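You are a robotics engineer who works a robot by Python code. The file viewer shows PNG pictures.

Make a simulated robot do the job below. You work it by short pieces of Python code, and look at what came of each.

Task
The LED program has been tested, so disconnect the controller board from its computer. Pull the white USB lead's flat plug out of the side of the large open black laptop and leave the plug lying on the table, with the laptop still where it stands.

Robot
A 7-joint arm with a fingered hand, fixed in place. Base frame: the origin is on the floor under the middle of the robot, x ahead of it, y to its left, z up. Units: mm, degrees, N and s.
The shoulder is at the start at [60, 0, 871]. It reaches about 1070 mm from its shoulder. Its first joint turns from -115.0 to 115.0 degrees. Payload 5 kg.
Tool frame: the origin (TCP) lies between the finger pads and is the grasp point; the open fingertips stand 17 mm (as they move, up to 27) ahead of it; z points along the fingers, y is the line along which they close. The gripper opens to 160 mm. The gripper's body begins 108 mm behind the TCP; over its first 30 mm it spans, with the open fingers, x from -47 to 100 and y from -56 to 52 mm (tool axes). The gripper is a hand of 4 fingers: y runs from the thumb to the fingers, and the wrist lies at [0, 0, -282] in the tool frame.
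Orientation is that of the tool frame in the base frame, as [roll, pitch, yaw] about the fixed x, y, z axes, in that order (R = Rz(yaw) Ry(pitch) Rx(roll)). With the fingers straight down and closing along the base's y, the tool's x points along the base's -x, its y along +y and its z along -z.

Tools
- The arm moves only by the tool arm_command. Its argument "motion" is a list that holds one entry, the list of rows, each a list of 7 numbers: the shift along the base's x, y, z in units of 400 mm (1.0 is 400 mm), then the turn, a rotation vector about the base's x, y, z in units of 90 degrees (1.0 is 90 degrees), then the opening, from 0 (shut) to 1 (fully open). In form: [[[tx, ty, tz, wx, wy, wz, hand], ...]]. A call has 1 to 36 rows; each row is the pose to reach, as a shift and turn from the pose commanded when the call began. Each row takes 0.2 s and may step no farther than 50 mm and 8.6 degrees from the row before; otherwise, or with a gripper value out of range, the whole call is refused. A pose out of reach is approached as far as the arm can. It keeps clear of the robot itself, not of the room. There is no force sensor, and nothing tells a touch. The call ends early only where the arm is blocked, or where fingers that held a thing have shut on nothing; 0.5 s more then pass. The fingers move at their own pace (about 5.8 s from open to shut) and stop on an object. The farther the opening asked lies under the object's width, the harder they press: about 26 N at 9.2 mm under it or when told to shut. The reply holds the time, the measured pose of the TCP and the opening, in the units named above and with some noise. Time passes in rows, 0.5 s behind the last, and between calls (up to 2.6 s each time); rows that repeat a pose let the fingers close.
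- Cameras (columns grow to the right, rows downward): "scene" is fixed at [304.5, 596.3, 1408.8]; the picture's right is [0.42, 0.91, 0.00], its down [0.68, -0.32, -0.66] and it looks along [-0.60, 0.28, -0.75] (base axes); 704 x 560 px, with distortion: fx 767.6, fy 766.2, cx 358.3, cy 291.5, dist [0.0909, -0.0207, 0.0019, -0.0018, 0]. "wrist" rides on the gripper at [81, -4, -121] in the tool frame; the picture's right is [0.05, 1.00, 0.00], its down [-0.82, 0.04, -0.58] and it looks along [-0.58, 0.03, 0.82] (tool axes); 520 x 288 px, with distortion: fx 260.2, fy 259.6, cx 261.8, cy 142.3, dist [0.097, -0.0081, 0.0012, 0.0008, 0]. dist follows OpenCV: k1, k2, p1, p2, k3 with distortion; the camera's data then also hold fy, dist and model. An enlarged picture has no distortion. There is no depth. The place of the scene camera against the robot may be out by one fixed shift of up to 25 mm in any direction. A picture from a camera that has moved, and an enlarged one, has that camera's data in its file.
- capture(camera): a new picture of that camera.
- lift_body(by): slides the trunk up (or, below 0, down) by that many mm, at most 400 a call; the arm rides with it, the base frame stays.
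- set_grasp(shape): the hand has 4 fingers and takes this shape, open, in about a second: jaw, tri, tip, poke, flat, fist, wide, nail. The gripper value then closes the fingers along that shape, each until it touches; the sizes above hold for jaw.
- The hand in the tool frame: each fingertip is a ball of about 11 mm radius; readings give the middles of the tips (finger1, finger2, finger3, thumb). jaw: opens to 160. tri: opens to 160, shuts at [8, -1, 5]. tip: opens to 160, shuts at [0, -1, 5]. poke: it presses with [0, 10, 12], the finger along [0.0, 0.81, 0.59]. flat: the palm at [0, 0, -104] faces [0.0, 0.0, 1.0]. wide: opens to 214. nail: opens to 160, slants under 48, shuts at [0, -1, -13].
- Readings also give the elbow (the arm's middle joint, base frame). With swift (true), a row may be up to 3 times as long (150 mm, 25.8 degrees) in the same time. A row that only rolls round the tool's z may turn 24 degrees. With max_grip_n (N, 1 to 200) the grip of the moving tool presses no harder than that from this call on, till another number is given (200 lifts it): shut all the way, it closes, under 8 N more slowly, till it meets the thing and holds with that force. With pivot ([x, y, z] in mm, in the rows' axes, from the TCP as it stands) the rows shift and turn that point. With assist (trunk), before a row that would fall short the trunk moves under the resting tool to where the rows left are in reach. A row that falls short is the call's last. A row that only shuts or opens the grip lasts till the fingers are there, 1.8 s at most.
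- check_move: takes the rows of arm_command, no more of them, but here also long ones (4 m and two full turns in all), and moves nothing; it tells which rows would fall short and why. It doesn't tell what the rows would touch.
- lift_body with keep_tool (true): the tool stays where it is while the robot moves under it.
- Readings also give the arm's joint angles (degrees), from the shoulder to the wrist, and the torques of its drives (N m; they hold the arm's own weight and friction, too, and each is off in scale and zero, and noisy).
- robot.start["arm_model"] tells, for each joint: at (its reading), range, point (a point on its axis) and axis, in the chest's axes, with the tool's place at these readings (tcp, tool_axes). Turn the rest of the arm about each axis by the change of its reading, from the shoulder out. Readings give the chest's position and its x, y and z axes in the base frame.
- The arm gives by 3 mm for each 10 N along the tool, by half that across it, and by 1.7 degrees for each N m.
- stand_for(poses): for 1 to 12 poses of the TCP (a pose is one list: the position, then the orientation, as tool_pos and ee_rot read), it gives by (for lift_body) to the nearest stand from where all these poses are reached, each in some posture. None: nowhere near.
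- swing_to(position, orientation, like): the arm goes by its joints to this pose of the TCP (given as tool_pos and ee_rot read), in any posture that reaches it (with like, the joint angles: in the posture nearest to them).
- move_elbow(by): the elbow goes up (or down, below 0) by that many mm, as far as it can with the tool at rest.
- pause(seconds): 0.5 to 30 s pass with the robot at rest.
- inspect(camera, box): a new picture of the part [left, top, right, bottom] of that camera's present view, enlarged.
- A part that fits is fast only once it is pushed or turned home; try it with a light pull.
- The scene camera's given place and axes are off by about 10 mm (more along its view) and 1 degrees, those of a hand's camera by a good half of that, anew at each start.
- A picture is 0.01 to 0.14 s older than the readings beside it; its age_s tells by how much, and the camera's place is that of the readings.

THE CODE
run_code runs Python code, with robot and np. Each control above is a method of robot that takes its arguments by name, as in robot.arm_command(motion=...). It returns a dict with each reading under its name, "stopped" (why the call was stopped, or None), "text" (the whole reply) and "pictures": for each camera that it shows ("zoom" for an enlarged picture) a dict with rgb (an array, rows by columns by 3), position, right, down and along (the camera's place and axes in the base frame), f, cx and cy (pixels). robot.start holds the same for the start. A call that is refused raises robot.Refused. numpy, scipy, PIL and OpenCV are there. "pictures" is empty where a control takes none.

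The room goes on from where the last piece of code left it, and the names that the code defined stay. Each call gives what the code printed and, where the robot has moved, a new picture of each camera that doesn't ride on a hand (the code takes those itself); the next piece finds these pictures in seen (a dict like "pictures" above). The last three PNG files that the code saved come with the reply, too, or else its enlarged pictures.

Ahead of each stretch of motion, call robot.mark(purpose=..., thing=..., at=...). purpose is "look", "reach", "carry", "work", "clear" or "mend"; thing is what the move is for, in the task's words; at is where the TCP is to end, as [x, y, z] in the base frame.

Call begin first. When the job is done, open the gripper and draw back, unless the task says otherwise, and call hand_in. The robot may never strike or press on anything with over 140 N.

Request:
begin()

```text
The code runs in /workdir/runs/start0.
clock: 0.0
tool_pos: [-108.1, 592.7, 974.7]
ee_rot: [-180.0, 0.0, 180.0]
finger_gap: 159.9
shape: jaw
fingertips: [[29.9, 89.7, 7.9], [-0.4, 89.8, 7.7], [-30.3, 89.6, 7.4], [-0.5, -92.0, 3.5]]
joint angles: [-92.3, 31.3, 24.8, 55.7, -51.9, 117.0, -16.6]
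joint torques: [0.08, -26.44, 2.1, -11.53, -0.16, -0.26, 0.05]
elbow: [33.1, 235.0, 1184.1]
trunk travel left (down, up): [-480.0, 510.0]
chest position: [0.4, -0.3, 871.5]
chest axes: [[1.0, 0.0, 0.0], [0.0, 1.0, -0.0003], [0.0, 0.0003, 1.0]]
at 0 s; pictures: scene
```

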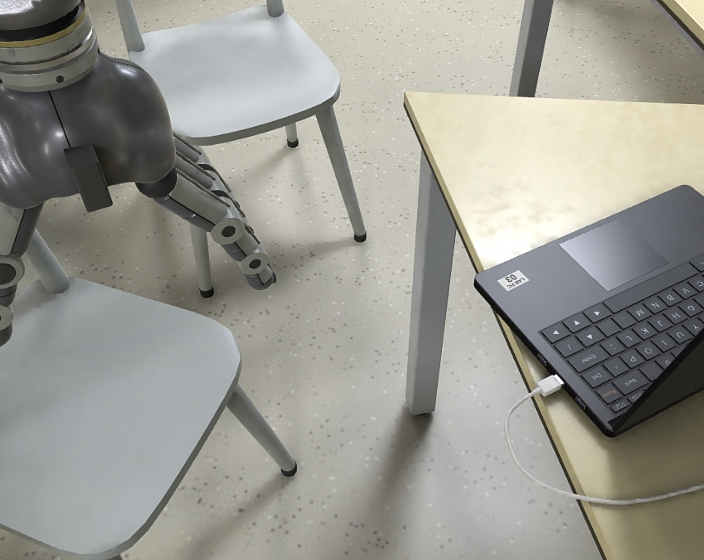

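```python
from PIL import Image
import json
print({k:v for k,v in robot.start.items() if k not in('pictures',)})
def save(p,n):
    Image.fromarray(p['rgb']).save(n)
def info(p): return {k:(np.round(v,4).tolist() if isinstance(v,(np.ndarray,list)) else v) for k,v in p.items() if k!='rgb'}
s0=robot.capture(camera='scene')['pictures']['scene']; print(info(s0))
w0=robot.capture(camera='wrist')['pictures']['wrist']; print(info(w0)); save(w0,'w0.png')
z0=robot.inspect(camera='scene',box=[490,335,610,435])['pictures']['zoom']; print(info(z0),z0['rgb'].shape); save(z0,'z0.png')
z1=robot.inspect(camera='scene',box=[380,160,704,560])['pictures']['zoom']; save(z1,'z1.png')
```

```text
{'stopped': None, 'text': 'clock: 0.0\ntool_pos: [-108.1, 592.7, 974.7]\nee_rot: [-180.0, 0.0, 180.0]\nfinger_gap: 159.9\nshape: jaw\nfingertips: [[29.9, 89.7, 7.9], [-0.4, 89.8, 7.7], [-30.3, 89.6, 7.4], [-0.5, -92.0, 3.5]]\njoint angles: [-92.3, 31.3, 24.8, 55.7, -51.9, 117.0, -16.6]\njoint torques: [0.08, -26.44, 2.1, -11.53, -0.16, -0.26, 0.05]\nelbow: [33.1, 235.0, 1184.1]\ntrunk travel left (down, up): [-480.0, 510.0]\nchest position: [0.4, -0.3, 871.5]\nchest axes: [[1.0, 0.0, 0.0], [0.0, 1.0, -0.0003], [0.0, 0.0003, 1.0]]', 'clock': 0.0, 'tool_pos': [-108.1, 592.7, 974.7], 'ee_rot': [-180.0, 0.0, 180.0], 'finger_gap': 159.9, 'shape': 'jaw', 'fingertips': [[29.9, 89.7, 7.9], [-0.4, 89.8, 7.7], [-30.3, 89.6, 7.4], [-0.5, -92.0, 3.5]], 'joint angles': [-92.3, 31.3, 24.8, 55.7, -51.9, 117.0, -16.6], 'joint torques': [0.08, -26.44, 2.1, -11.53, -0.16, -0.26, 0.05], 'elbow': [33.1, 235.0, 1184.1], 'trunk travel left (down, up)': [-480.0, 510.0], 'chest position': [0.4, -0.3, 871.5], 'chest axes': [[1.0, 0.0, 0.0], [0.0, 1.0, -0.0003], [0.0, 0.0003, 1.0]], 'arm_model': {'at': [-92.28, 31.34, 24.82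, 55.73, -51.91, 117.05, -16.59], 'range': [[-112.0, 112.0], [-18.0, 155.0], [-147.0, 147.0], [2.0, 147.0], [-164.0, 164.0], [-164.0, 164.0], [-172.0, 172.0]], 'point': [[60.0, -0.2, -99.9], [60.0, -0.2, 0.1], [57.6, 60.0, 99.2], [34.2, 230.7, 311.9], [-4.7, 346.4, 361.8], [-107.3, 592.0, 386.1], [-107.3, 592.1, 316.1]], 'axis': [[0.0, 0.0003, -1.0], [-0.9992, -0.0399, 0.0], [-0.0207, 0.5195, 0.8542], [-0.8926, -0.3944, 0.2182], [-0.3838, 0.9189, 0.0911], [-0.8299, 0.2473, -0.5001], [0.0, 0.0003, -1.0]], 'slides': [False, False, False, False, False, False, False], 'tcp': [-107.3, 592.1, 104.4], 'tool_axes': [[-1.0, -0.0001, 0.0], [-0.0001, 1.0, 0.0003], [0.0, 0.0003, -1.0]]}}
{'position': [304.5, 596.3, 1408.8], 'right': [0.425, 0.9052, 0.0], 'down': [0.6814, -0.3199, -0.6583], 'along': [-0.5959, 0.2798, -0.7528], 'f': 767.6, 'cx': 358.3, 'cy': 291.5, 'fy': 766.2, 'dist': [0.0909, -0.0207, 0.0019, -0.0018, 0.0], 'model': 'radial', 'age_s': 0.026}
{'position': [-188.2, 590.0, 1097.8], 'right': [-0.0536, 0.9986, -0.0005], 'down': [0.8158, 0.0441, 0.5767], 'along': [0.5759, 0.0305, -0.817], 'f': 260.2, 'cx': 261.8, 'cy': 142.3, 'fy': 259.6, 'dist': [0.097, -0.0081, 0.0012, 0.0008, 0.0], 'model': 'radial', 'age_s': 0.019}
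{'position': [304.5, 596.3, 1408.8], 'right': [0.425, 0.9052, 0.0], 'down': [0.6814, -0.3199, -0.6583], 'along': [-0.5959, 0.2798, -0.7528], 'f': 4331.9, 'cx': -722.3, 'cy': -242.8, 'age_s': 0.026} (563, 704, 3)
at 0 s; pictures: w0.png, z0.png, z1.png
```

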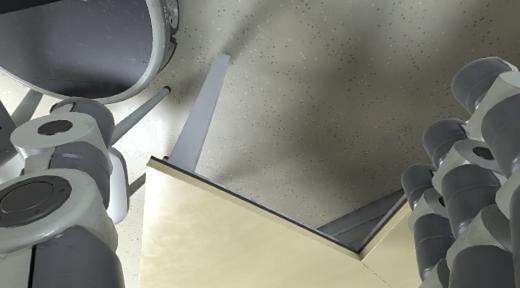

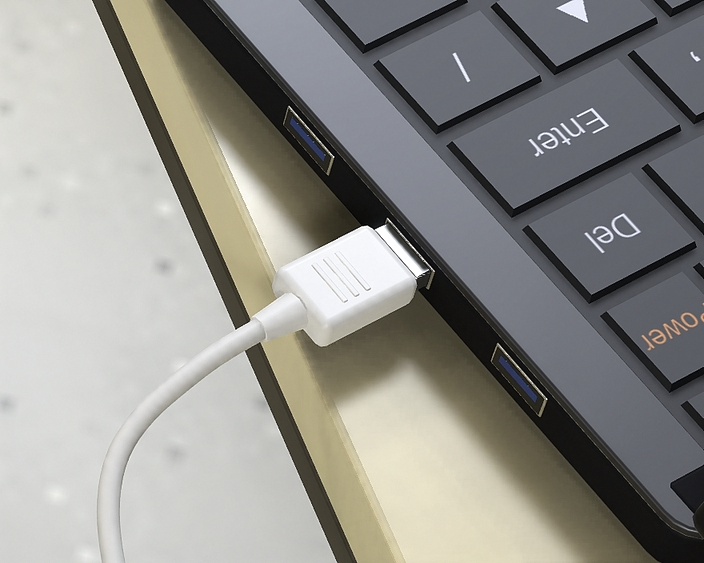

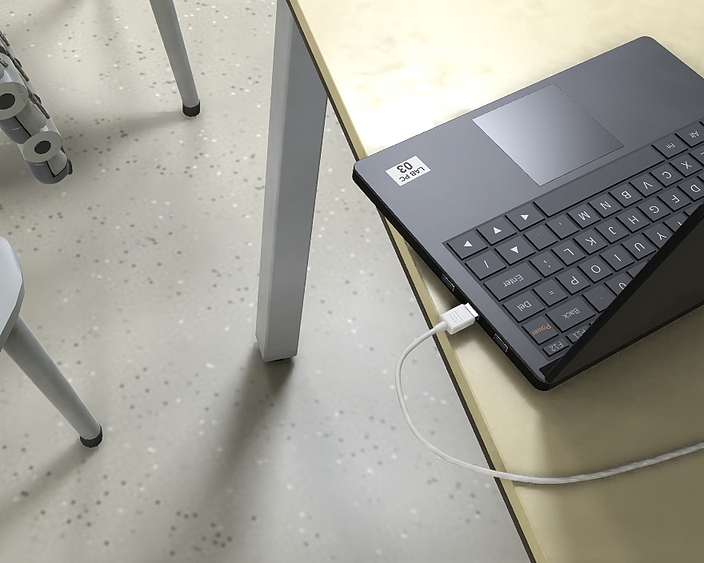

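```python
import cv2
from scipy.spatial.transform import Rotation as Rot
def ray(p,u,v):
    f=p['f'];fy=p.get('fy',f)
    if p.get('dist') is not None:
        K=np.array([[f,0,p['cx']],[0,fy,p['cy']],[0,0,1.]])
        x,y=cv2.undistortPoints(np.array([[[u,v]]],float),K,np.array(p['dist'],float))[0,0]
    else: x,y=(u-p['cx'])/f,(v-p['cy'])/fy
    d=np.array(p['along'])+x*np.array(p['right'])+y*np.array(p['down'])
    return np.array(p['position'],float),d/np.linalg.norm(d)
def onz(p,u,v,z):
    o,d=ray(p,u,v); return o+d*(z-o[2])/d[2]
def proj(p,X):
    X=np.array(X,float)-np.array(p['position']); c=np.array([X@np.array(p['right']),X@np.array(p['down']),X@np.array(p['along'])])
    f=p['f'];fy=p.get('fy',f)
    K=np.array([[f,0,p['cx']],[0,fy,p['cy']],[0,0,1.]])
    return cv2.projectPoints(c[None],np.zeros(3),np.zeros(3),K,np.array(p.get('dist',[0]*5),float))[0][0,0]
def tri(*rs):
    A=np.zeros((3,3));b=np.zeros(3)
    for o,d in rs:
        M=np.eye(3)-np.outer(d,d);A+=M;b+=M@o
    X=np.linalg.solve(A,b)
    return X,[float(np.linalg.norm(np.cross(X-o,d))) for o,d in rs]
def zoom(cam,box,n=None):
    p=robot.inspect(camera=cam,box=box)['pictures']['zoom']
    if n: save(p,n)
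    return p
np.set_printoptions(precision=1,suppress=True)
for z in (700,720,740,760,780):
    print(z,'scene edge',onz(s0,405,92,z),onz(s0,607,558,z),'wrist',onz(w0,360,257,z),onz(w0,407,199,z),onz(w0,150,160,z))
    print('  plug',onz(z0,372,226,z),onz(z0,416,279,z),onz(z0,275,270,z),onz(z0,322,327,z),'shell',np.linalg.norm(onz(z0,388,222,z)-onz(z0,430,272,z)))
za=zoom('scene',[560,330,704,560],'za.png')
zb=zoom('wrist',[320,180,440,288],'zb.png')
zc=zoom('scene',[180,180,320,310],'zc.png')
```

```text
700 scene edge [-604.6 1104.7  700. ] [138.9 929.1 700. ] wrist [443.3 879.1 700. ] [223.1 921.1 700. ] [145.6 391.4 700. ]
  plug [ -52.3 1003.9  700. ] [ -38.1 1004.4  700. ] [-51.6 980.5 700. ] [-36.5 981.3 700. ] shell 13.49220867476337
720 scene edge [-579.  1090.4  720. ] [143.6 919.8 720. ] wrist [411.5 864.5 720. ] [202.4 904.5 720. ] [128.8 401.4 720. ]
  plug [-42.2 992.4 720. ] [-28.4 992.9 720. ] [-41.6 969.7 720. ] [-26.9 970.4 720. ] shell 13.111503012382885
740 scene edge [-553.3 1076.1  740. ] [148.3 910.4 740. ] wrist [379.8 850.  740. ] [181.7 887.8 740. ] [112.  411.3 740. ]
  plug [-32.2 980.9 740. ] [-18.7 981.4 740. ] [-31.5 958.8 740. ] [-17.2 959.6 740. ] shell 12.730797350002446
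760 scene edge [-527.7 1061.7  760. ] [152.9 901.  760. ] wrist [348.  835.5 760. ] [161.  871.2 760. ] [ 95.3 421.3 760. ]
  plug [-22.1 969.4 760. ] [ -9.1 969.9 760. ] [-21.5 948.  760. ] [ -7.6 948.7 760. ] shell 12.350091687621958
780 scene edge [-502.  1047.4  780. ] [157.6 891.6 780. ] wrist [316.3 820.9 780. ] [140.4 854.5 780. ] [ 78.5 431.3 780. ]
  plug [-12.  957.9 780. ] [  0.6 958.4 780. ] [-11.4 937.2 780. ] [  2.  937.9 780. ] shell 11.969386025241532
at 0 s; pictures: za.png, zb.png, zc.png
```

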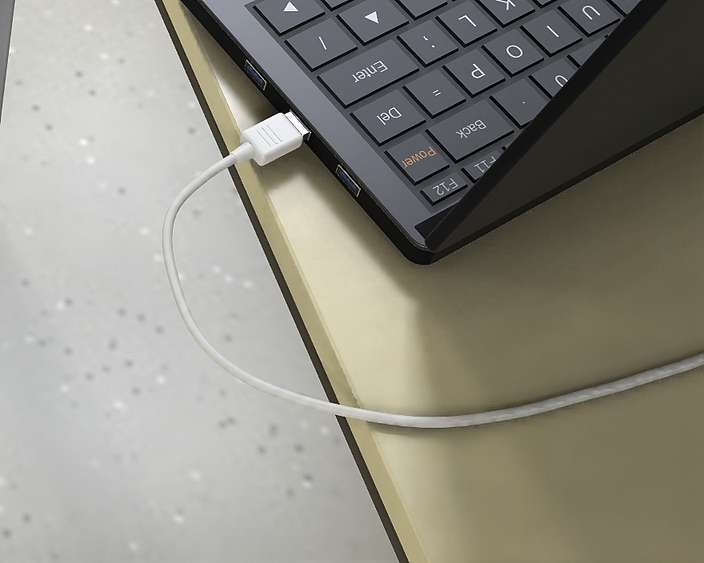

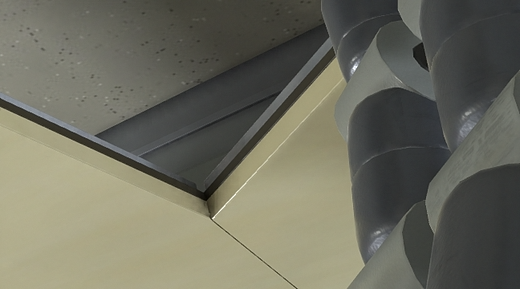

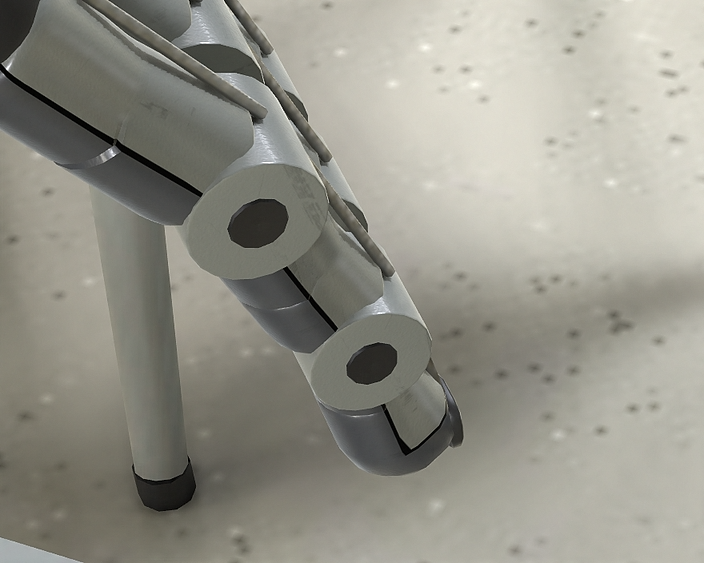

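```python
def Rof(r): return Rot.from_euler('xyz',r['ee_rot'],degrees=True).as_matrix()
st=robot.start
for t in st['fingertips']:
    X=np.array(st['tool_pos'])+Rof(st)@np.array(t); print(X,proj(zc,X),proj(s0,X))
zt=730
A=onz(z1,354,168,zt);B=onz(za,415,250,zt);print(A,B,np.degrees(np.arctan2(*(B-A)[1::-1])))
C=onz(z1,648,37,zt);A2=onz(z1,360,159,zt);print(C,np.linalg.norm(C-A2),np.degrees(np.arctan2(*(C-A2)[1::-1])))
u=(B-A)/np.linalg.norm(B-A);n=np.array([u[1],-u[0],0])
for px in [(428,243),(540,122),(652,0)]:
    o,d=ray(za,*px);print(o+d*((A-o)@n)/(d@n))
for px in [(235,158),(190,188),(168,245),(190,330),(250,382),(335,408),(430,422),(560,400),(704,358)]: print('cable',onz(za,*px,716))
print(robot.stand_for(poses=[[-45,975,730,180,0,-90],[-45,940,850,180,0,-90],[100,970,730,180,0,-90]])['text'])
print(robot.check_move(motion=[[[60/400,350/400,-110/400,0,0,1,0.3],[60/400,385/400,-245/400,0,0,1,0.3]]])['text'])
```

```text
[-138.   682.4  966.8] [228.3 278.9] [221.5 244.3]
[-107.7  682.5  967. ] [282.1 385.8] [234.1 269.1]
[-77.8 682.3 967.3] [336.8 498. ] [246.8 295. ]
[-107.6  500.7  971.2] [-768.7  712.6] [-16.5 345.9]
[-192.4  983.1  730. ] [ 42.4 996.2 730. ] 3.19968726317731
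[-218.2 1319.2  730. ] 326.85843880301275 93.353872339434
[ 46.3 996.4 741.1]
[ 65.3 997.5 850.3]
[ 80.  998.3 936.2]
cable [-33.3 962.1 716. ]
cable [-28.6 936.1 716. ]
cable [ -8.8 912.5 716. ]
cable [ 28.6 899.3 716. ]
cable [ 58.2 908.3 716. ]
cable [ 81.7 932.2 716. ]
cable [102.3 962.2 716. ]
cable [ 116.5 1014.3  716. ]
cable [ 126.5 1078.4  716. ]
by: None
would fall short: row 1, 2 (row 1: the arm is stretched; short by 276.0 mm and 66.0 degrees; no clear posture reaches the last pose from here; with assist the robot looks for a place from which the rows are in reach)
fingertips at the last pose, as now bent (base frame): [[-137.0, 947.0, 723.0], [-137.0, 977.0, 723.0], [-137.0, 1007.0, 723.0], [45.0, 977.0, 726.0]]
at 0 s; pictures: scene
```

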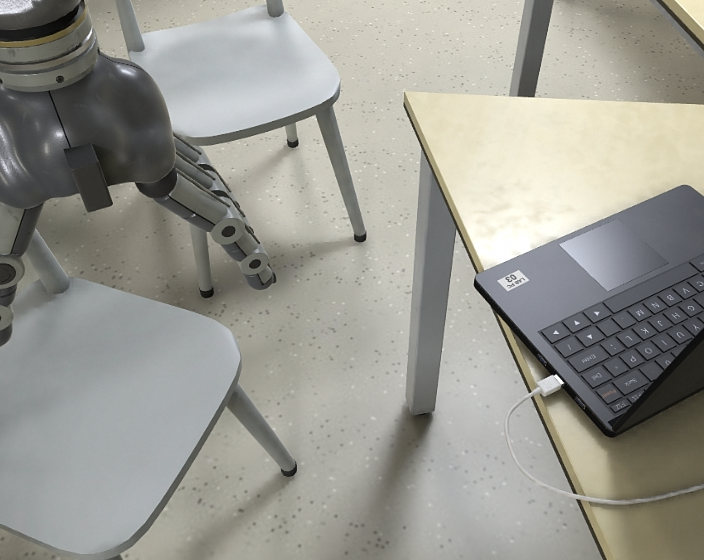

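```python
robot.mark(purpose='reach',thing="white USB lead's flat plug",at=[-10,946,752])
r=robot.set_grasp(shape='tip');print(r['text'])
def Rtool(a,yaw=3.3,roll=0):
    a=np.radians(a)
    R=np.array([[0,np.sin(a),np.cos(a)],[1,0,0],[0,np.cos(a),-np.sin(a)]]).T
    return Rot.from_euler('z',yaw,degrees=True).as_matrix()@R@Rot.from_euler('z',roll,degrees=True).as_matrix()
def eul(R): return Rot.from_matrix(R).as_euler('xyz',degrees=True).tolist()
cmdP=np.array(st['tool_pos'],float);cmdR=Rof(st)
def row(P,R,g): return list((np.array(P)-cmdP)/400)+list(Rot.from_matrix(R@cmdR.T).as_rotvec(degrees=True)/90)+[g]
for roll in (0,180):
  for a in (30,40,45,50,55):
    print(roll,a,robot.stand_for(poses=[[-10,946,752]+eul(Rtool(a,roll=roll))])['text'],'|',robot.check_move(motion=[[row([-10,860,850],Rtool(a,roll=roll),.3),row([-10,946,752],Rtool(a,roll=roll),.3)]])['text'].split('\n')[0])
zd=zoom('scene',[0,60,360,380],'zd.png')
w1=robot.capture(camera='wrist')['pictures']['wrist'];save(w1,'w1.png')
```

```text
clock: 0.9
tool_pos: [-108.1, 592.7, 974.7]
ee_rot: [-180.0, 0.0, 180.0]
finger_gap: 159.9
shape: tip
fingertips: [[30.1, 123.7, -13.9], [-0.4, 89.8, 7.7], [-29.8, 123.3, -14.1], [-0.2, -92.9, 3.0]]
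joint angles: [-92.3, 31.3, 24.8, 55.7, -51.9, 117.0, -16.6]
joint torques: [0.05, -26.22, 2.3, -11.6, -0.13, -0.34, 0.03]
elbow: [33.1, 235.0, 1184.1]
trunk travel left (down, up): [-480.0, 510.0]
chest position: [0.4, -0.2, 871.4]
chest axes: [[1.0, 0.0, 0.0], [0.0, 1.0, -0.0003], [0.0, 0.0003, 1.0]]
0 30 by: 0.0 | every row is in reach
0 40 by: 0.0 | every row is in reach
0 45 by: None | every row is in reach
0 50 by: None | every row is in reach
0 55 by: None | would fall short: row 2 (row 2: the arm is stretched; short by 16.0 mm and 0.0 degrees; no clear posture reaches the last pose from here; it does with the tool turned by [30.0, 2.0, 0.0] degrees about the base axes; with assist the robot looks for a place from which the rows are in reach)
180 30 by: 0.0 | every row is in reach
180 40 by: 0.0 | every row is in reach
180 45 by: None | every row is in reach
180 50 by: None | every row is in reach
180 55 by: None | would fall short: row 2 (row 2: the arm is stretched; short by 16.0 mm and 0.0 degrees; no clear posture reaches the last pose from here; it does with the tool turned by [30.0, 2.0, 0.0] degrees about the base axes; with assist the robot looks for a place from which the rows are in reach)
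at 1 s; pictures: scene, zd.png, w1.png
```

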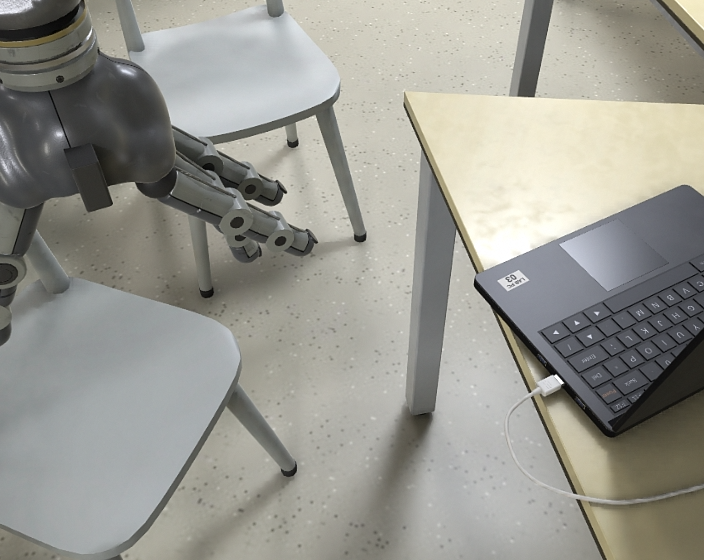

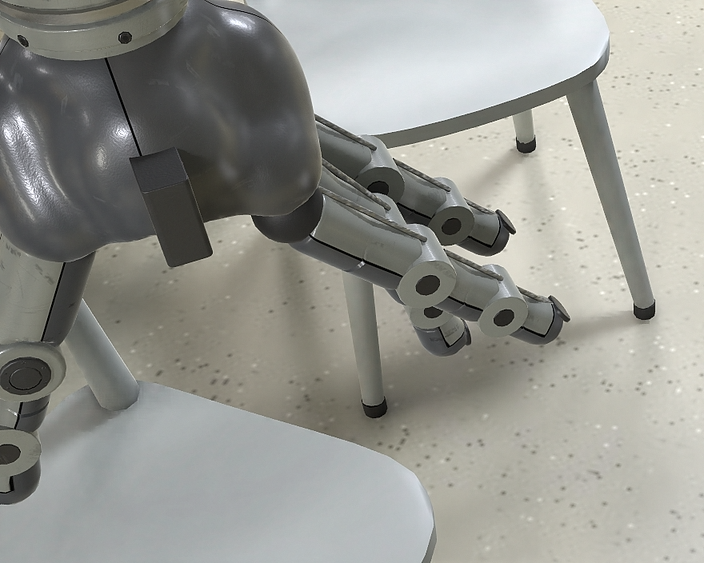

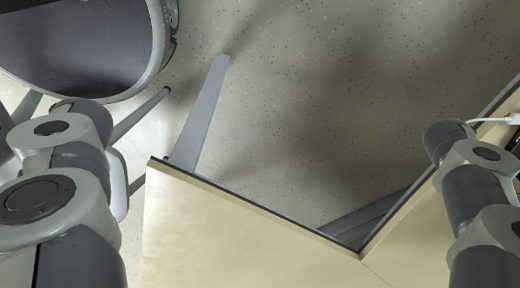

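```python
ze=zoom('wrist',[440,80,520,160],'ze.png');print(ze['rgb'].shape)
zf=zoom('scene',[210,160,330,280],'zf.png');print(zf['rgb'].shape)
def tipsW(r): return [np.array(r['tool_pos'])+Rof(r)@np.array(t) for t in r['fingertips']]
r1=r
for X in tipsW(r): print(X,proj(zf,X),proj(w1,X))
```

```text
(289, 520, 3)
(563, 704, 3)
[-138.2  716.4  988.6] [298.4 244.6] [550.4 103.8]
[-107.7  682.5  967. ] [183.5 511.9] [413.2 132.5]
[-78.3 716.  988.8] [425.9 476. ] [473.6 199.3]
[-107.9  499.8  971.7] [-963.1  864.7] [ 88.  121.8]
at 1 s; pictures: ze.png, zf.png
```

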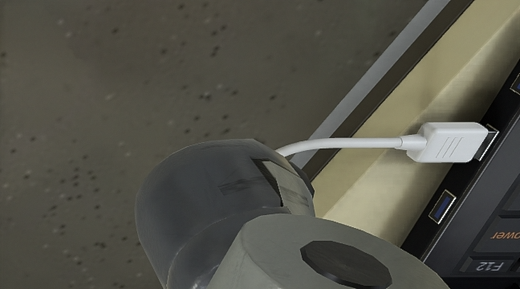

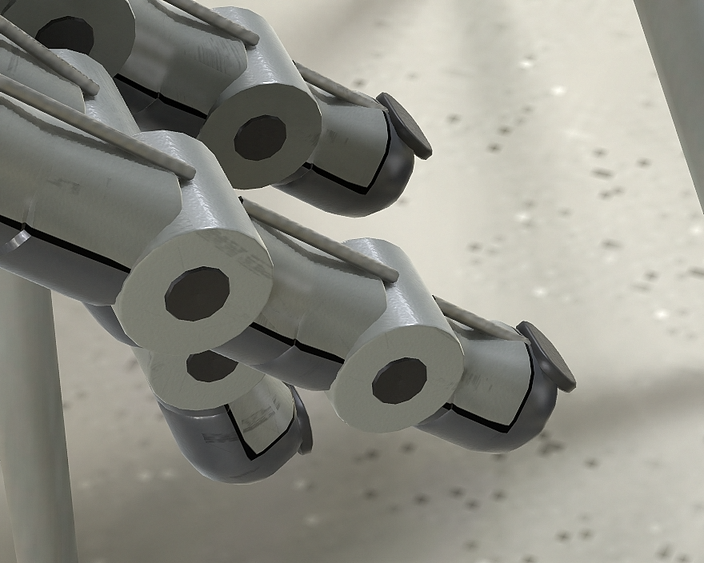

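```python
def up(p,n,k=2,pts=()):
    im=cv2.resize(p['rgb'],None,fx=k,fy=k,interpolation=cv2.INTER_CUBIC)
    for q in pts: cv2.circle(im,(int((q[0]+.5)*k),int((q[1]+.5)*k)),3,(255,0,0),-1)
    Image.fromarray(im).save(n)
zg=zoom('wrist',[10,80,150,160]);up(zg,'zg.png',2,[proj(zg,X) for X in tipsW(r1)])
zh=zoom('wrist',[380,100,520,180]);up(zh,'zh.png',2,[proj(zh,X) for X in tipsW(r1)])
zi=zoom('scene',[0,250,100,370]);up(zi,'zi.png',1,[proj(zi,X) for X in tipsW(r1)])
print(info(zg),info(zh),info(zi),proj(zi,tipsW(r1)[3]))
```

```text
{'position': [-188.2, 590.0, 1097.9], 'right': [-0.0536, 0.9986, -0.0003], 'down': [0.8158, 0.044, 0.5767], 'along': [0.5759, 0.0307, -0.817], 'f': 955.1, 'cx': 892.2, 'cy': 224.8, 'age_s': 0.049} {'position': [-188.2, 590.0, 1097.9], 'right': [-0.0536, 0.9986, -0.0003], 'down': [0.8158, 0.044, 0.5767], 'along': [0.5759, 0.0307, -0.817], 'f': 958.0, 'cx': -393.8, 'cy': 152.9, 'age_s': 0.049} {'position': [304.5, 596.3, 1408.8], 'right': [0.425, 0.9052, 0.0], 'down': [0.6814, -0.3199, -0.6583], 'along': [-0.5959, 0.2798, -0.7528], 'f': 3639.5, 'cx': 1722.0, 'cy': 195.6, 'age_s': 0.023} [-22.8 445.4]
at 1 s; pictures: zg.png, zh.png, zi.png
```

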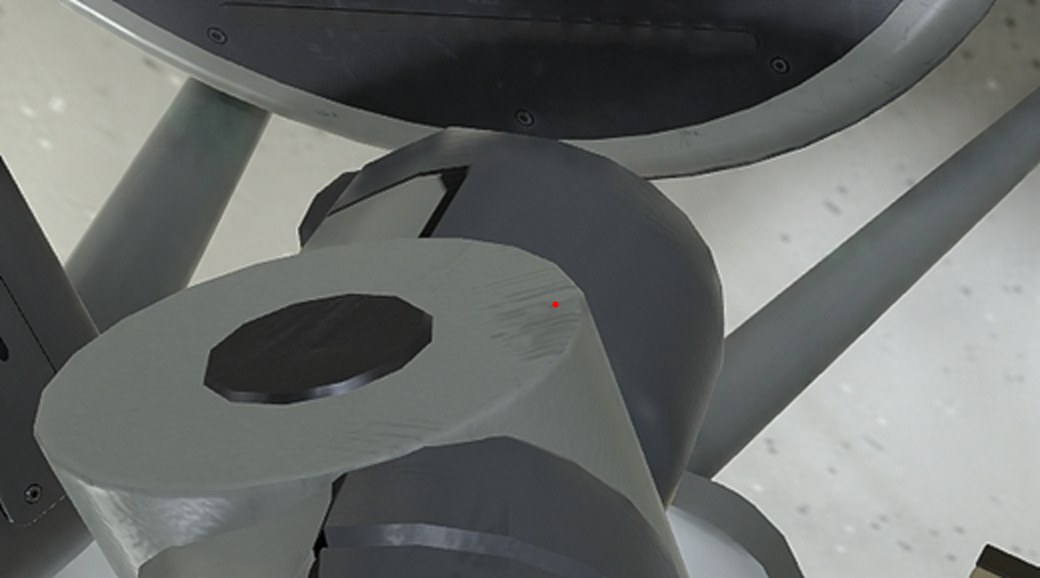

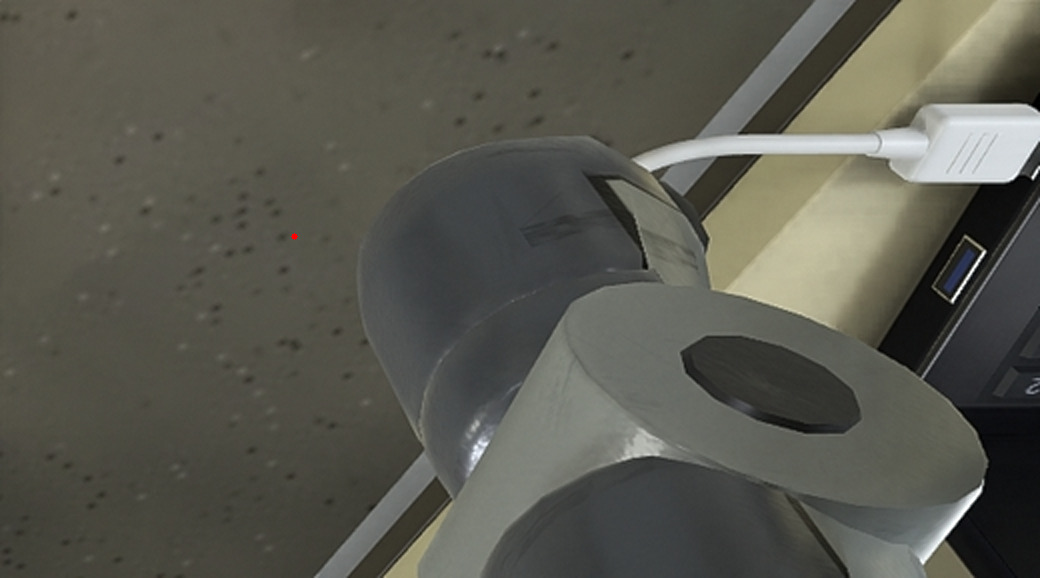

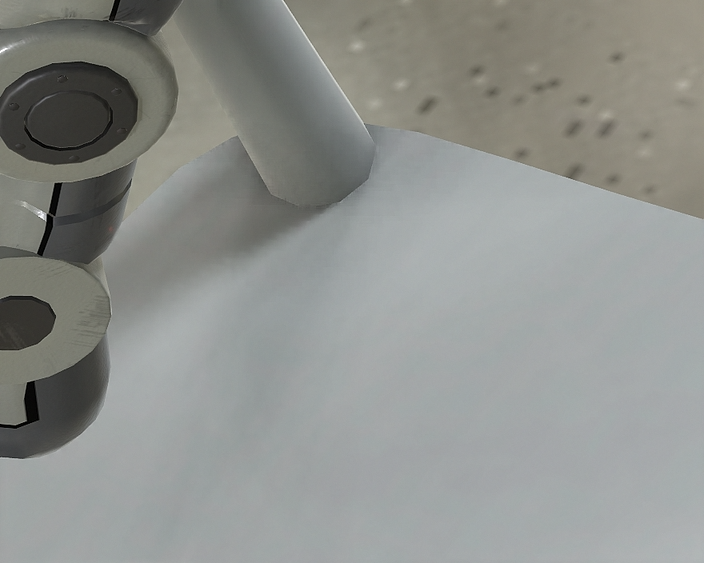

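```python
def crop(p,box,n,k=4,pts=(),step=20):
    l,t,r_,b=box
    im=cv2.resize(p['rgb'][t:b,l:r_],None,fx=k,fy=k,interpolation=cv2.INTER_CUBIC).copy()
    for x in range((l//step+1)*step,r_,step):
        X=int((x-l+.5)*k);cv2.line(im,(X,0),(X,8),(255,255,0),1);cv2.putText(im,str(x),(X-12,20),0,.4,(255,0,0),1)
    for y in range((t//step+1)*step,b,step):
        Y=int((y-t+.5)*k);cv2.line(im,(0,Y),(8,Y),(255,255,0),1);cv2.putText(im,str(y),(10,Y+4),0,.4,(255,0,0),1)
    for q in pts: cv2.circle(im,(int((q[0]-l+.5)*k),int((q[1]-t+.5)*k)),3,(255,0,0),-1)
    Image.fromarray(im).save(n)
crop(ze,[280,0,520,289],'c1.png',4)
crop(z0,[200,80,580,440],'c2.png',3)
```

```text
at 1 s; pictures: c1.png, c2.png
```

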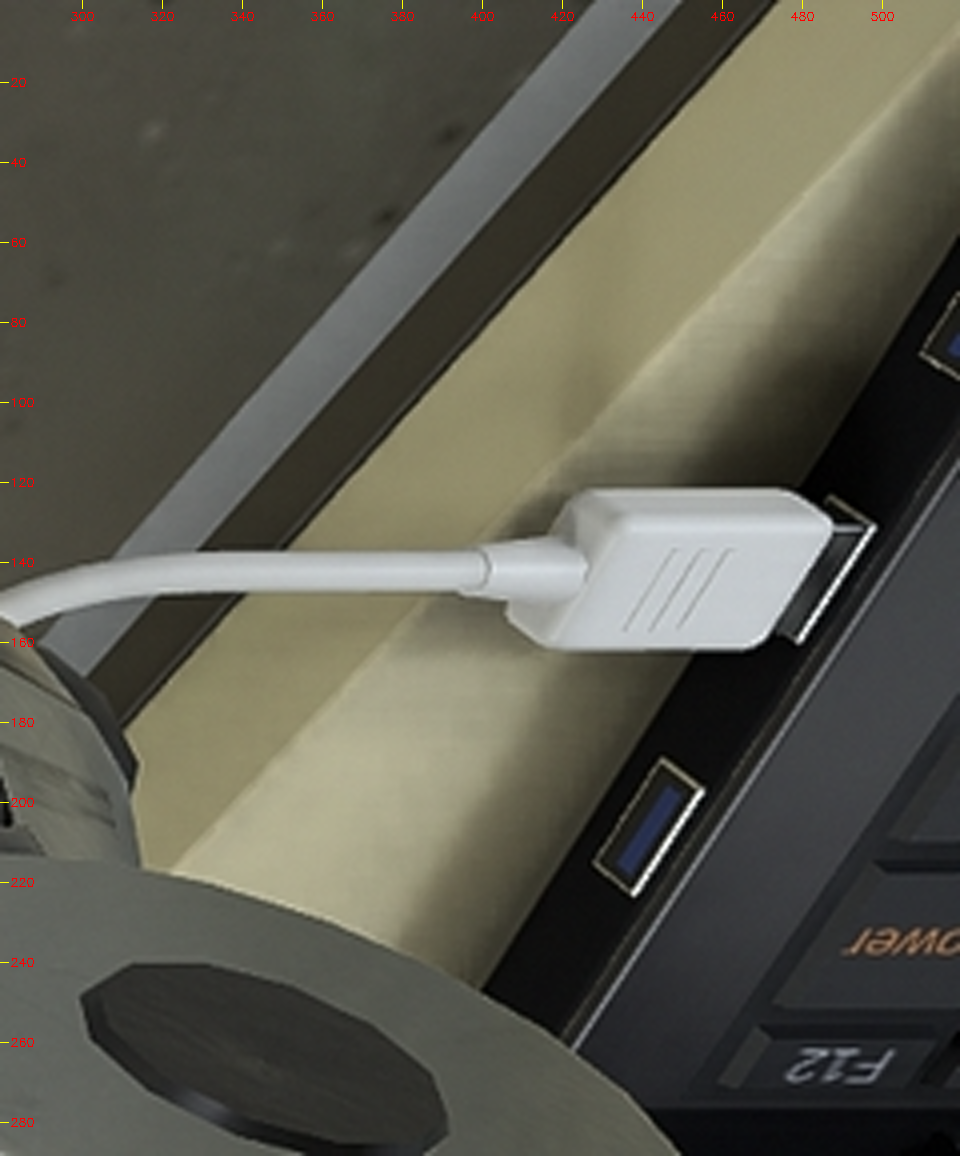

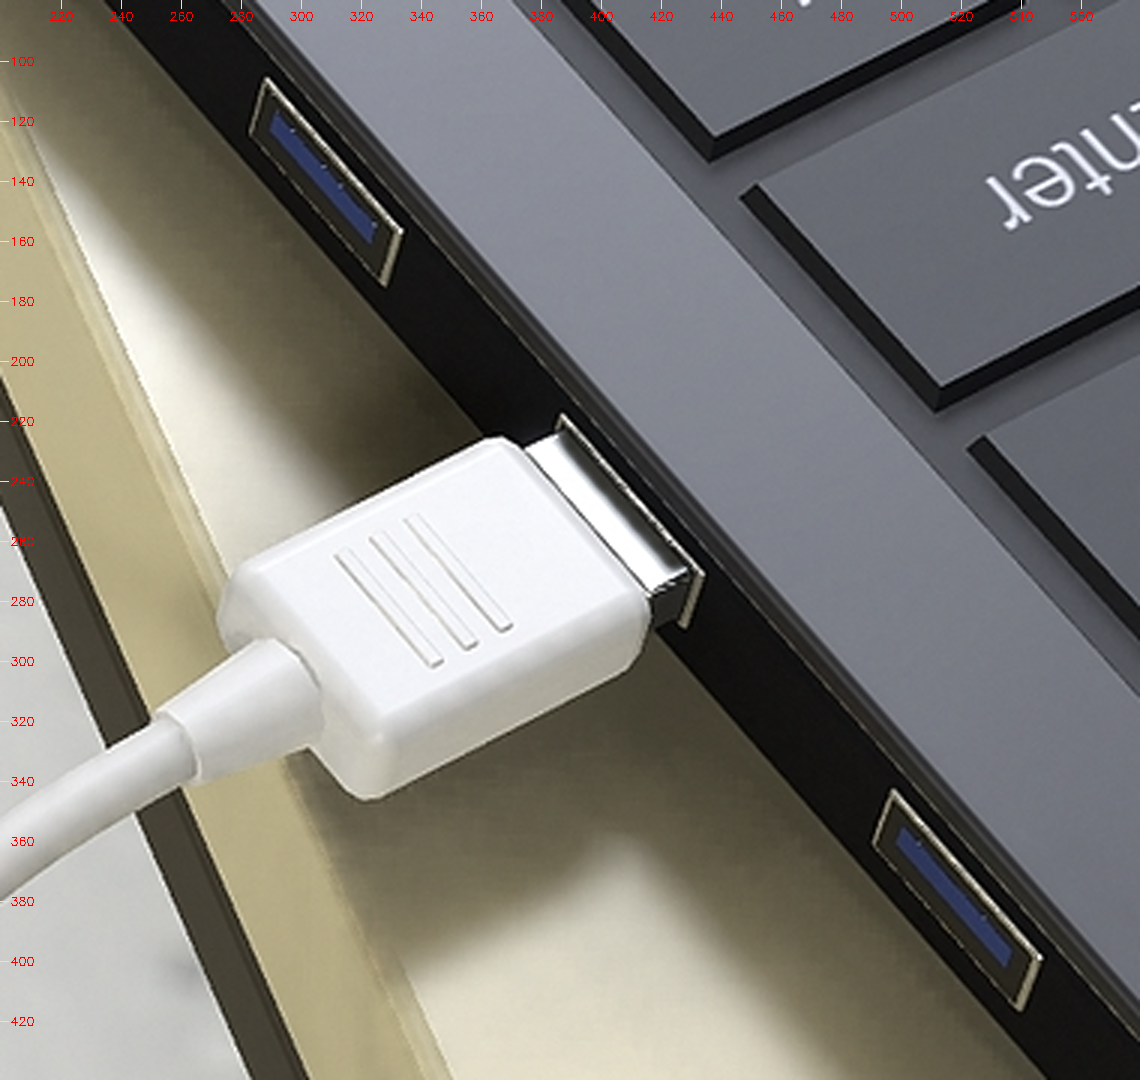

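```python
from scipy.optimize import least_squares
def cc(box,k,X,Y): return (box[0]+X/k-.5,box[1]+Y/k-.5)
e=lambda X,Y:cc([280,0],4,X,Y); s=lambda X,Y:cc([200,80],3,X,Y)
obs=[] # (name, cam kind, picture, uv)
def add(n,k,p,uv): obs.append((n,k,p,uv))
for n,a,b in [('p3_ft',(705,790),(893,789)),('p3_rt',(635,897),(1042,958)),('p3_rb',(593,862),(1021,1011)),('p3_fb',(662,758),(872,843)),
              ('p2_ft',(877,526),(562,413)),('p2_rt',(799,644),(705,572)),('p1_rb',(920,354),(386,287)),
              ('r1f',(675,548),(341,551)),('r1r',(628,633),(437,665)),('r3f',(729,548),(411,517)),('r3r',(683,630),(506,629))]:
    add(n,'w',ze,e(*a));add(n,'s',z0,s(*b))
T=tipsW(r1)
fixed=[('s',zf,(360,160),T[0],2.5),('s',zf,(497,390),T[2],2.5),('s',zf,(240,422),T[1],2.5),('s',zi,(25,378),T[3],2.5),
       ('w',zh,(255,135),T[1],2.5),('w',zg,(262,148),T[3],2.5)]
def corr(p,x):
    q=dict(p);M=np.array([p['right'],p['down'],p['along']],float).T
    U,_,Vt=np.linalg.svd(M);M=U@Vt
    q['position']=np.array(p['position'])+M@x[:3]
    M=M@Rot.from_rotvec(x[3:6],degrees=True).as_matrix()
    q['right'],q['down'],q['along']=M.T
    return q
def solve(verbose=True):
    global XS,XW,PT
    names=sorted({o[0] for o in obs if sum(q[0]==o[0] for q in obs)>1})
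    X0=[tri(*[ray(o[2],*o[3]) for o in obs if o[0]==n])[0] for n in names]
    O=[o for o in obs if o[0] in names]
    def err(k,p,uv,X,x):
        o,d=ray(corr(p,x[:6] if k=='s' else x[6:12]),*uv);v=X-o
        return v-d*(v@d)
    def res(x):
        R=[x[:6]/[15,15,22,1,1,1],x[6:12]/[6,6,10,.6,.6,.6]]
        for n,k,p,uv in O:
            i=12+3*names.index(n);R.append(err(k,p,uv,x[i:i+3],x)/.4)
        for k,p,uv,X,sg in fixed: R.append(err(k,p,uv,X,x)/sg)
        return np.concatenate(R)
    S=least_squares(res,np.concatenate([np.zeros(12)]+X0),diff_step=None)
    x=S.x;XS,XW=x[:6],x[6:12];PT={n:x[12+3*i:15+3*i] for i,n in enumerate(names)}
    sd=np.sqrt(np.diag(np.linalg.inv(S.jac.T@S.jac)))
    print('cost',S.cost,'XS',XS,sd[:6],'XW',XW,sd[6:12])
    for i,n in enumerate(names): print(n,PT[n],sd[12+3*i:15+3*i],[round(float(np.linalg.norm(err(k,p,uv,PT[n],x))),2) for m,k,p,uv in O if m==n])
    for k,p,uv,X,sg in fixed: print('fix',k,err(k,p,uv,X,x))
solve()
SC=lambda p:corr(p,XS); WC=lambda p:corr(p,XW)
def plane(p,a,b):
    o,d1=ray(p,*a);_,d2=ray(p,*b);n=np.cross(d1,d2);return o,n/np.linalg.norm(n)
def hit(p,uv,pl):
    o,d=ray(p,*uv);return o+d*((pl[0]-o)@pl[1])/(d@pl[1])
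pl=plane(SC(z0),s(10,120),s(440,1078))
print('edge',hit(WC(ze),e(955,35),pl),hit(WC(ze),e(178,868),pl))
```

```text
cost 3.8057474866800702 XS [-11.3  13.4   9.6  -0.   -0.    0.4] [8.  6.8 7.7 0.6 0.8 0.5] XW [-5.8 -2.  14.5 -0.2 -0.3 -0.4] [2.5 2.1 2.8 0.5 0.4 0.5]
p1_rb [-30.8 949.9 752.9] [3.6 6.7 7.2] [0.13, 0.13]
p2_ft [-15.7 950.8 758.7] [3.7 6.7 7.1] [0.12, 0.12]
p2_rt [ -2.6 951.6 758.6] [3.7 6.7 7.1] [0.04, 0.04]
p3_fb [ 14.5 952.7 752.7] [3.8 6.7 7.2] [0.01, 0.01]
p3_ft [ 14.5 952.7 758.4] [3.8 6.7 7.1] [0.01, 0.01]
p3_rb [ 27.5 953.7 752.2] [3.9 6.8 7.3] [0.13, 0.13]
p3_rt [ 27.6 953.6 758.2] [3.9 6.7 7.1] [0.04, 0.04]
r1f [-12.6 932.7 759.4] [3.6 6.2 6.9] [0.09, 0.09]
r1r [ -3.4 933.1 759.8] [3.6 6.2 6.9] [0.05, 0.05]
r3f [-12.9 937.9 759.4] [3.6 6.4 6.9] [0.08, 0.08]
r3r [ -3.9 938.4 759.6] [3.6 6.4 6.9] [0.09, 0.09]
fix s [ 0.  -0.5 -0.2]
fix s [-0.2 -0.7 -0. ]
fix s [ 1.3  0.  -1.3]
fix s [-0.7  0.5  0.6]
fix w [-0.5 -0.6 -0.8]
fix w [ 0.4 -0.1  0.4]
edge [-59.  941.2 745.8] [ 36.2 920.2 743.7]
at 1 s; pictures: none, as the robot has not moved
```

```python
from scipy.spatial.transform import Slerp
cmdG=1.0
def plan(P,R,g,n,ease=True):
    P=np.array(P,float);sl=Slerp([0,1],Rot.from_matrix([cmdR,R]));rows=[]
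    for i in range(1,n+1):
        t=i/n
        if ease: t=.5*t+.5*(3*t*t-2*t**3)
        rows.append([float(v) for v in row(cmdP+(P-cmdP)*t,sl(min(t,1)).as_matrix(),cmdG+(g-cmdG)*i/n)])
    return rows
def brief(r): print({k:r[k] for k in ('stopped','clock','tool_pos','ee_rot','finger_gap','fingertips','joint angles','joint torques','elbow','chest position')})
def go(P,R,g,n,ease=True,**kw):
    global cmdP,cmdR,cmdG
    rows=plan(P,R,g,n,ease)
    r=robot.arm_command(motion=[rows],**kw)
    cmdP,cmdR,cmdG=np.array(P,float),R,g
    brief(r)
    if r['stopped']: print(r['text'])
    return r
RG=Rtool(40,3.5,180)
Rm=Slerp([0,1],Rot.from_matrix([cmdR,RG]))(0.6).as_matrix()
print(robot.check_move(motion=[[row([-45,750,895],Rm,.6),row([-3,857,823],RG,.3),row([-8,933,760],RG,.3)]])['text'])
robot.mark(purpose='reach',thing="white USB lead's flat plug",at=[-8,933,760])
r2=go([-45,750,895],Rm,.62,10)
w2=robot.capture(camera='wrist')['pictures']['wrist'];up(w2,'w2.png',2,[proj(WC(w2),PT['p2_ft'])])
```

```text
every row is in reach
fingertips at the last pose, as now bent (base frame): [[-129.0, 895.0, 746.0], [-97.0, 933.0, 756.0], [-132.0, 934.0, 792.0], [85.0, 941.0, 758.0]]
{'stopped': None, 'clock': 3.4, 'tool_pos': [-44.5, 750.5, 895.7], 'ee_rot': [168.0, 30.0, -129.3], 'finger_gap': 103.2, 'fingertips': [[30.1, 121.1, -10.8], [-0.2, 60.2, 5.5], [-30.0, 121.0, -10.9], [0.1, -63.5, 3.2]], 'joint angles': [-84.9, 33.6, 30.1, 71.9, -58.9, 65.4, -37.8], 'joint torques': [0.06, -27.84, 2.89, -12.1, -0.66, -1.09, 0.13], 'elbow': [62.9, 244.3, 1173.8], 'chest position': [0.4, -0.2, 871.5]}
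at 3 s; pictures: scene, w2.png
```

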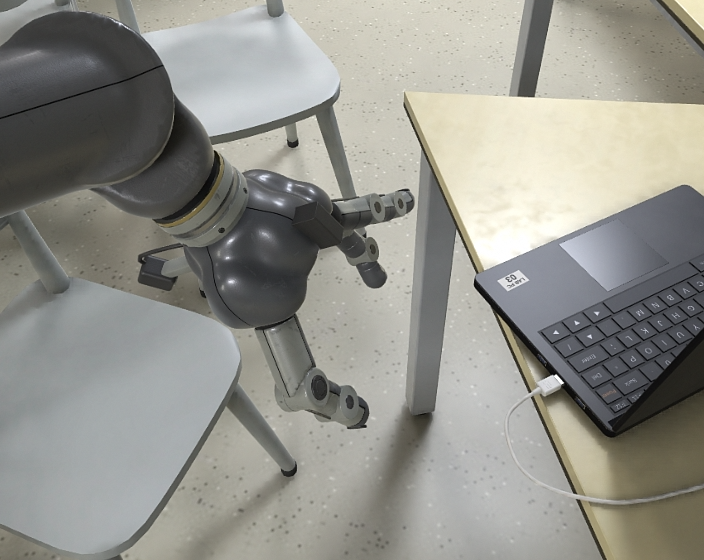

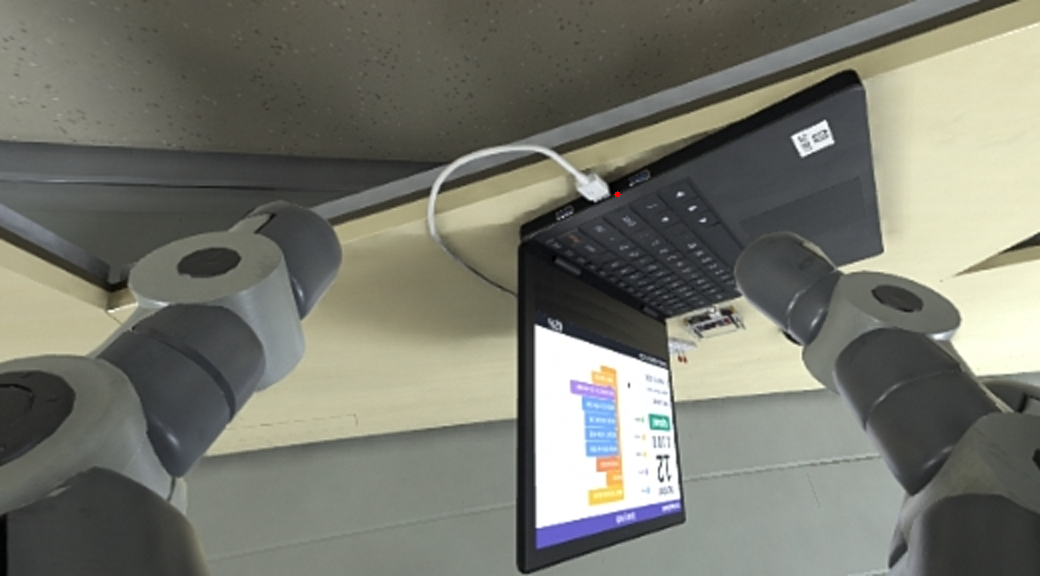

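```python
z2=zoom('wrist',[258,72,345,120]);crop(z2,[0,0,520,z2['rgb'].shape[0]],'c1.png',2)
z2b=zoom('wrist',[190,50,330,160]);crop(z2b,[0,0,520,z2b['rgb'].shape[0]],'c2.png',2)
z2c=zoom('wrist',[365,35,452,85]);
z2t=zoom('wrist',[100,90,200,160]);z2f=zoom('wrist',[350,105,450,175])
z2s=zoom('scene',[270,170,430,440])
zs_l=zoom('scene',[465,240,580,332])
im=np.vstack([cv2.resize(z2c['rgb'],None,fx=2,fy=2,interpolation=cv2.INTER_CUBIC),np.pad(zs_l['rgb'],((0,0),(0,1040-704),(0,0)))]);Image.fromarray(im).save('c3.png');print(z2c['rgb'].shape)
```

```text
(289, 520, 3)
at 3 s; pictures: c1.png, c2.png, c3.png
```

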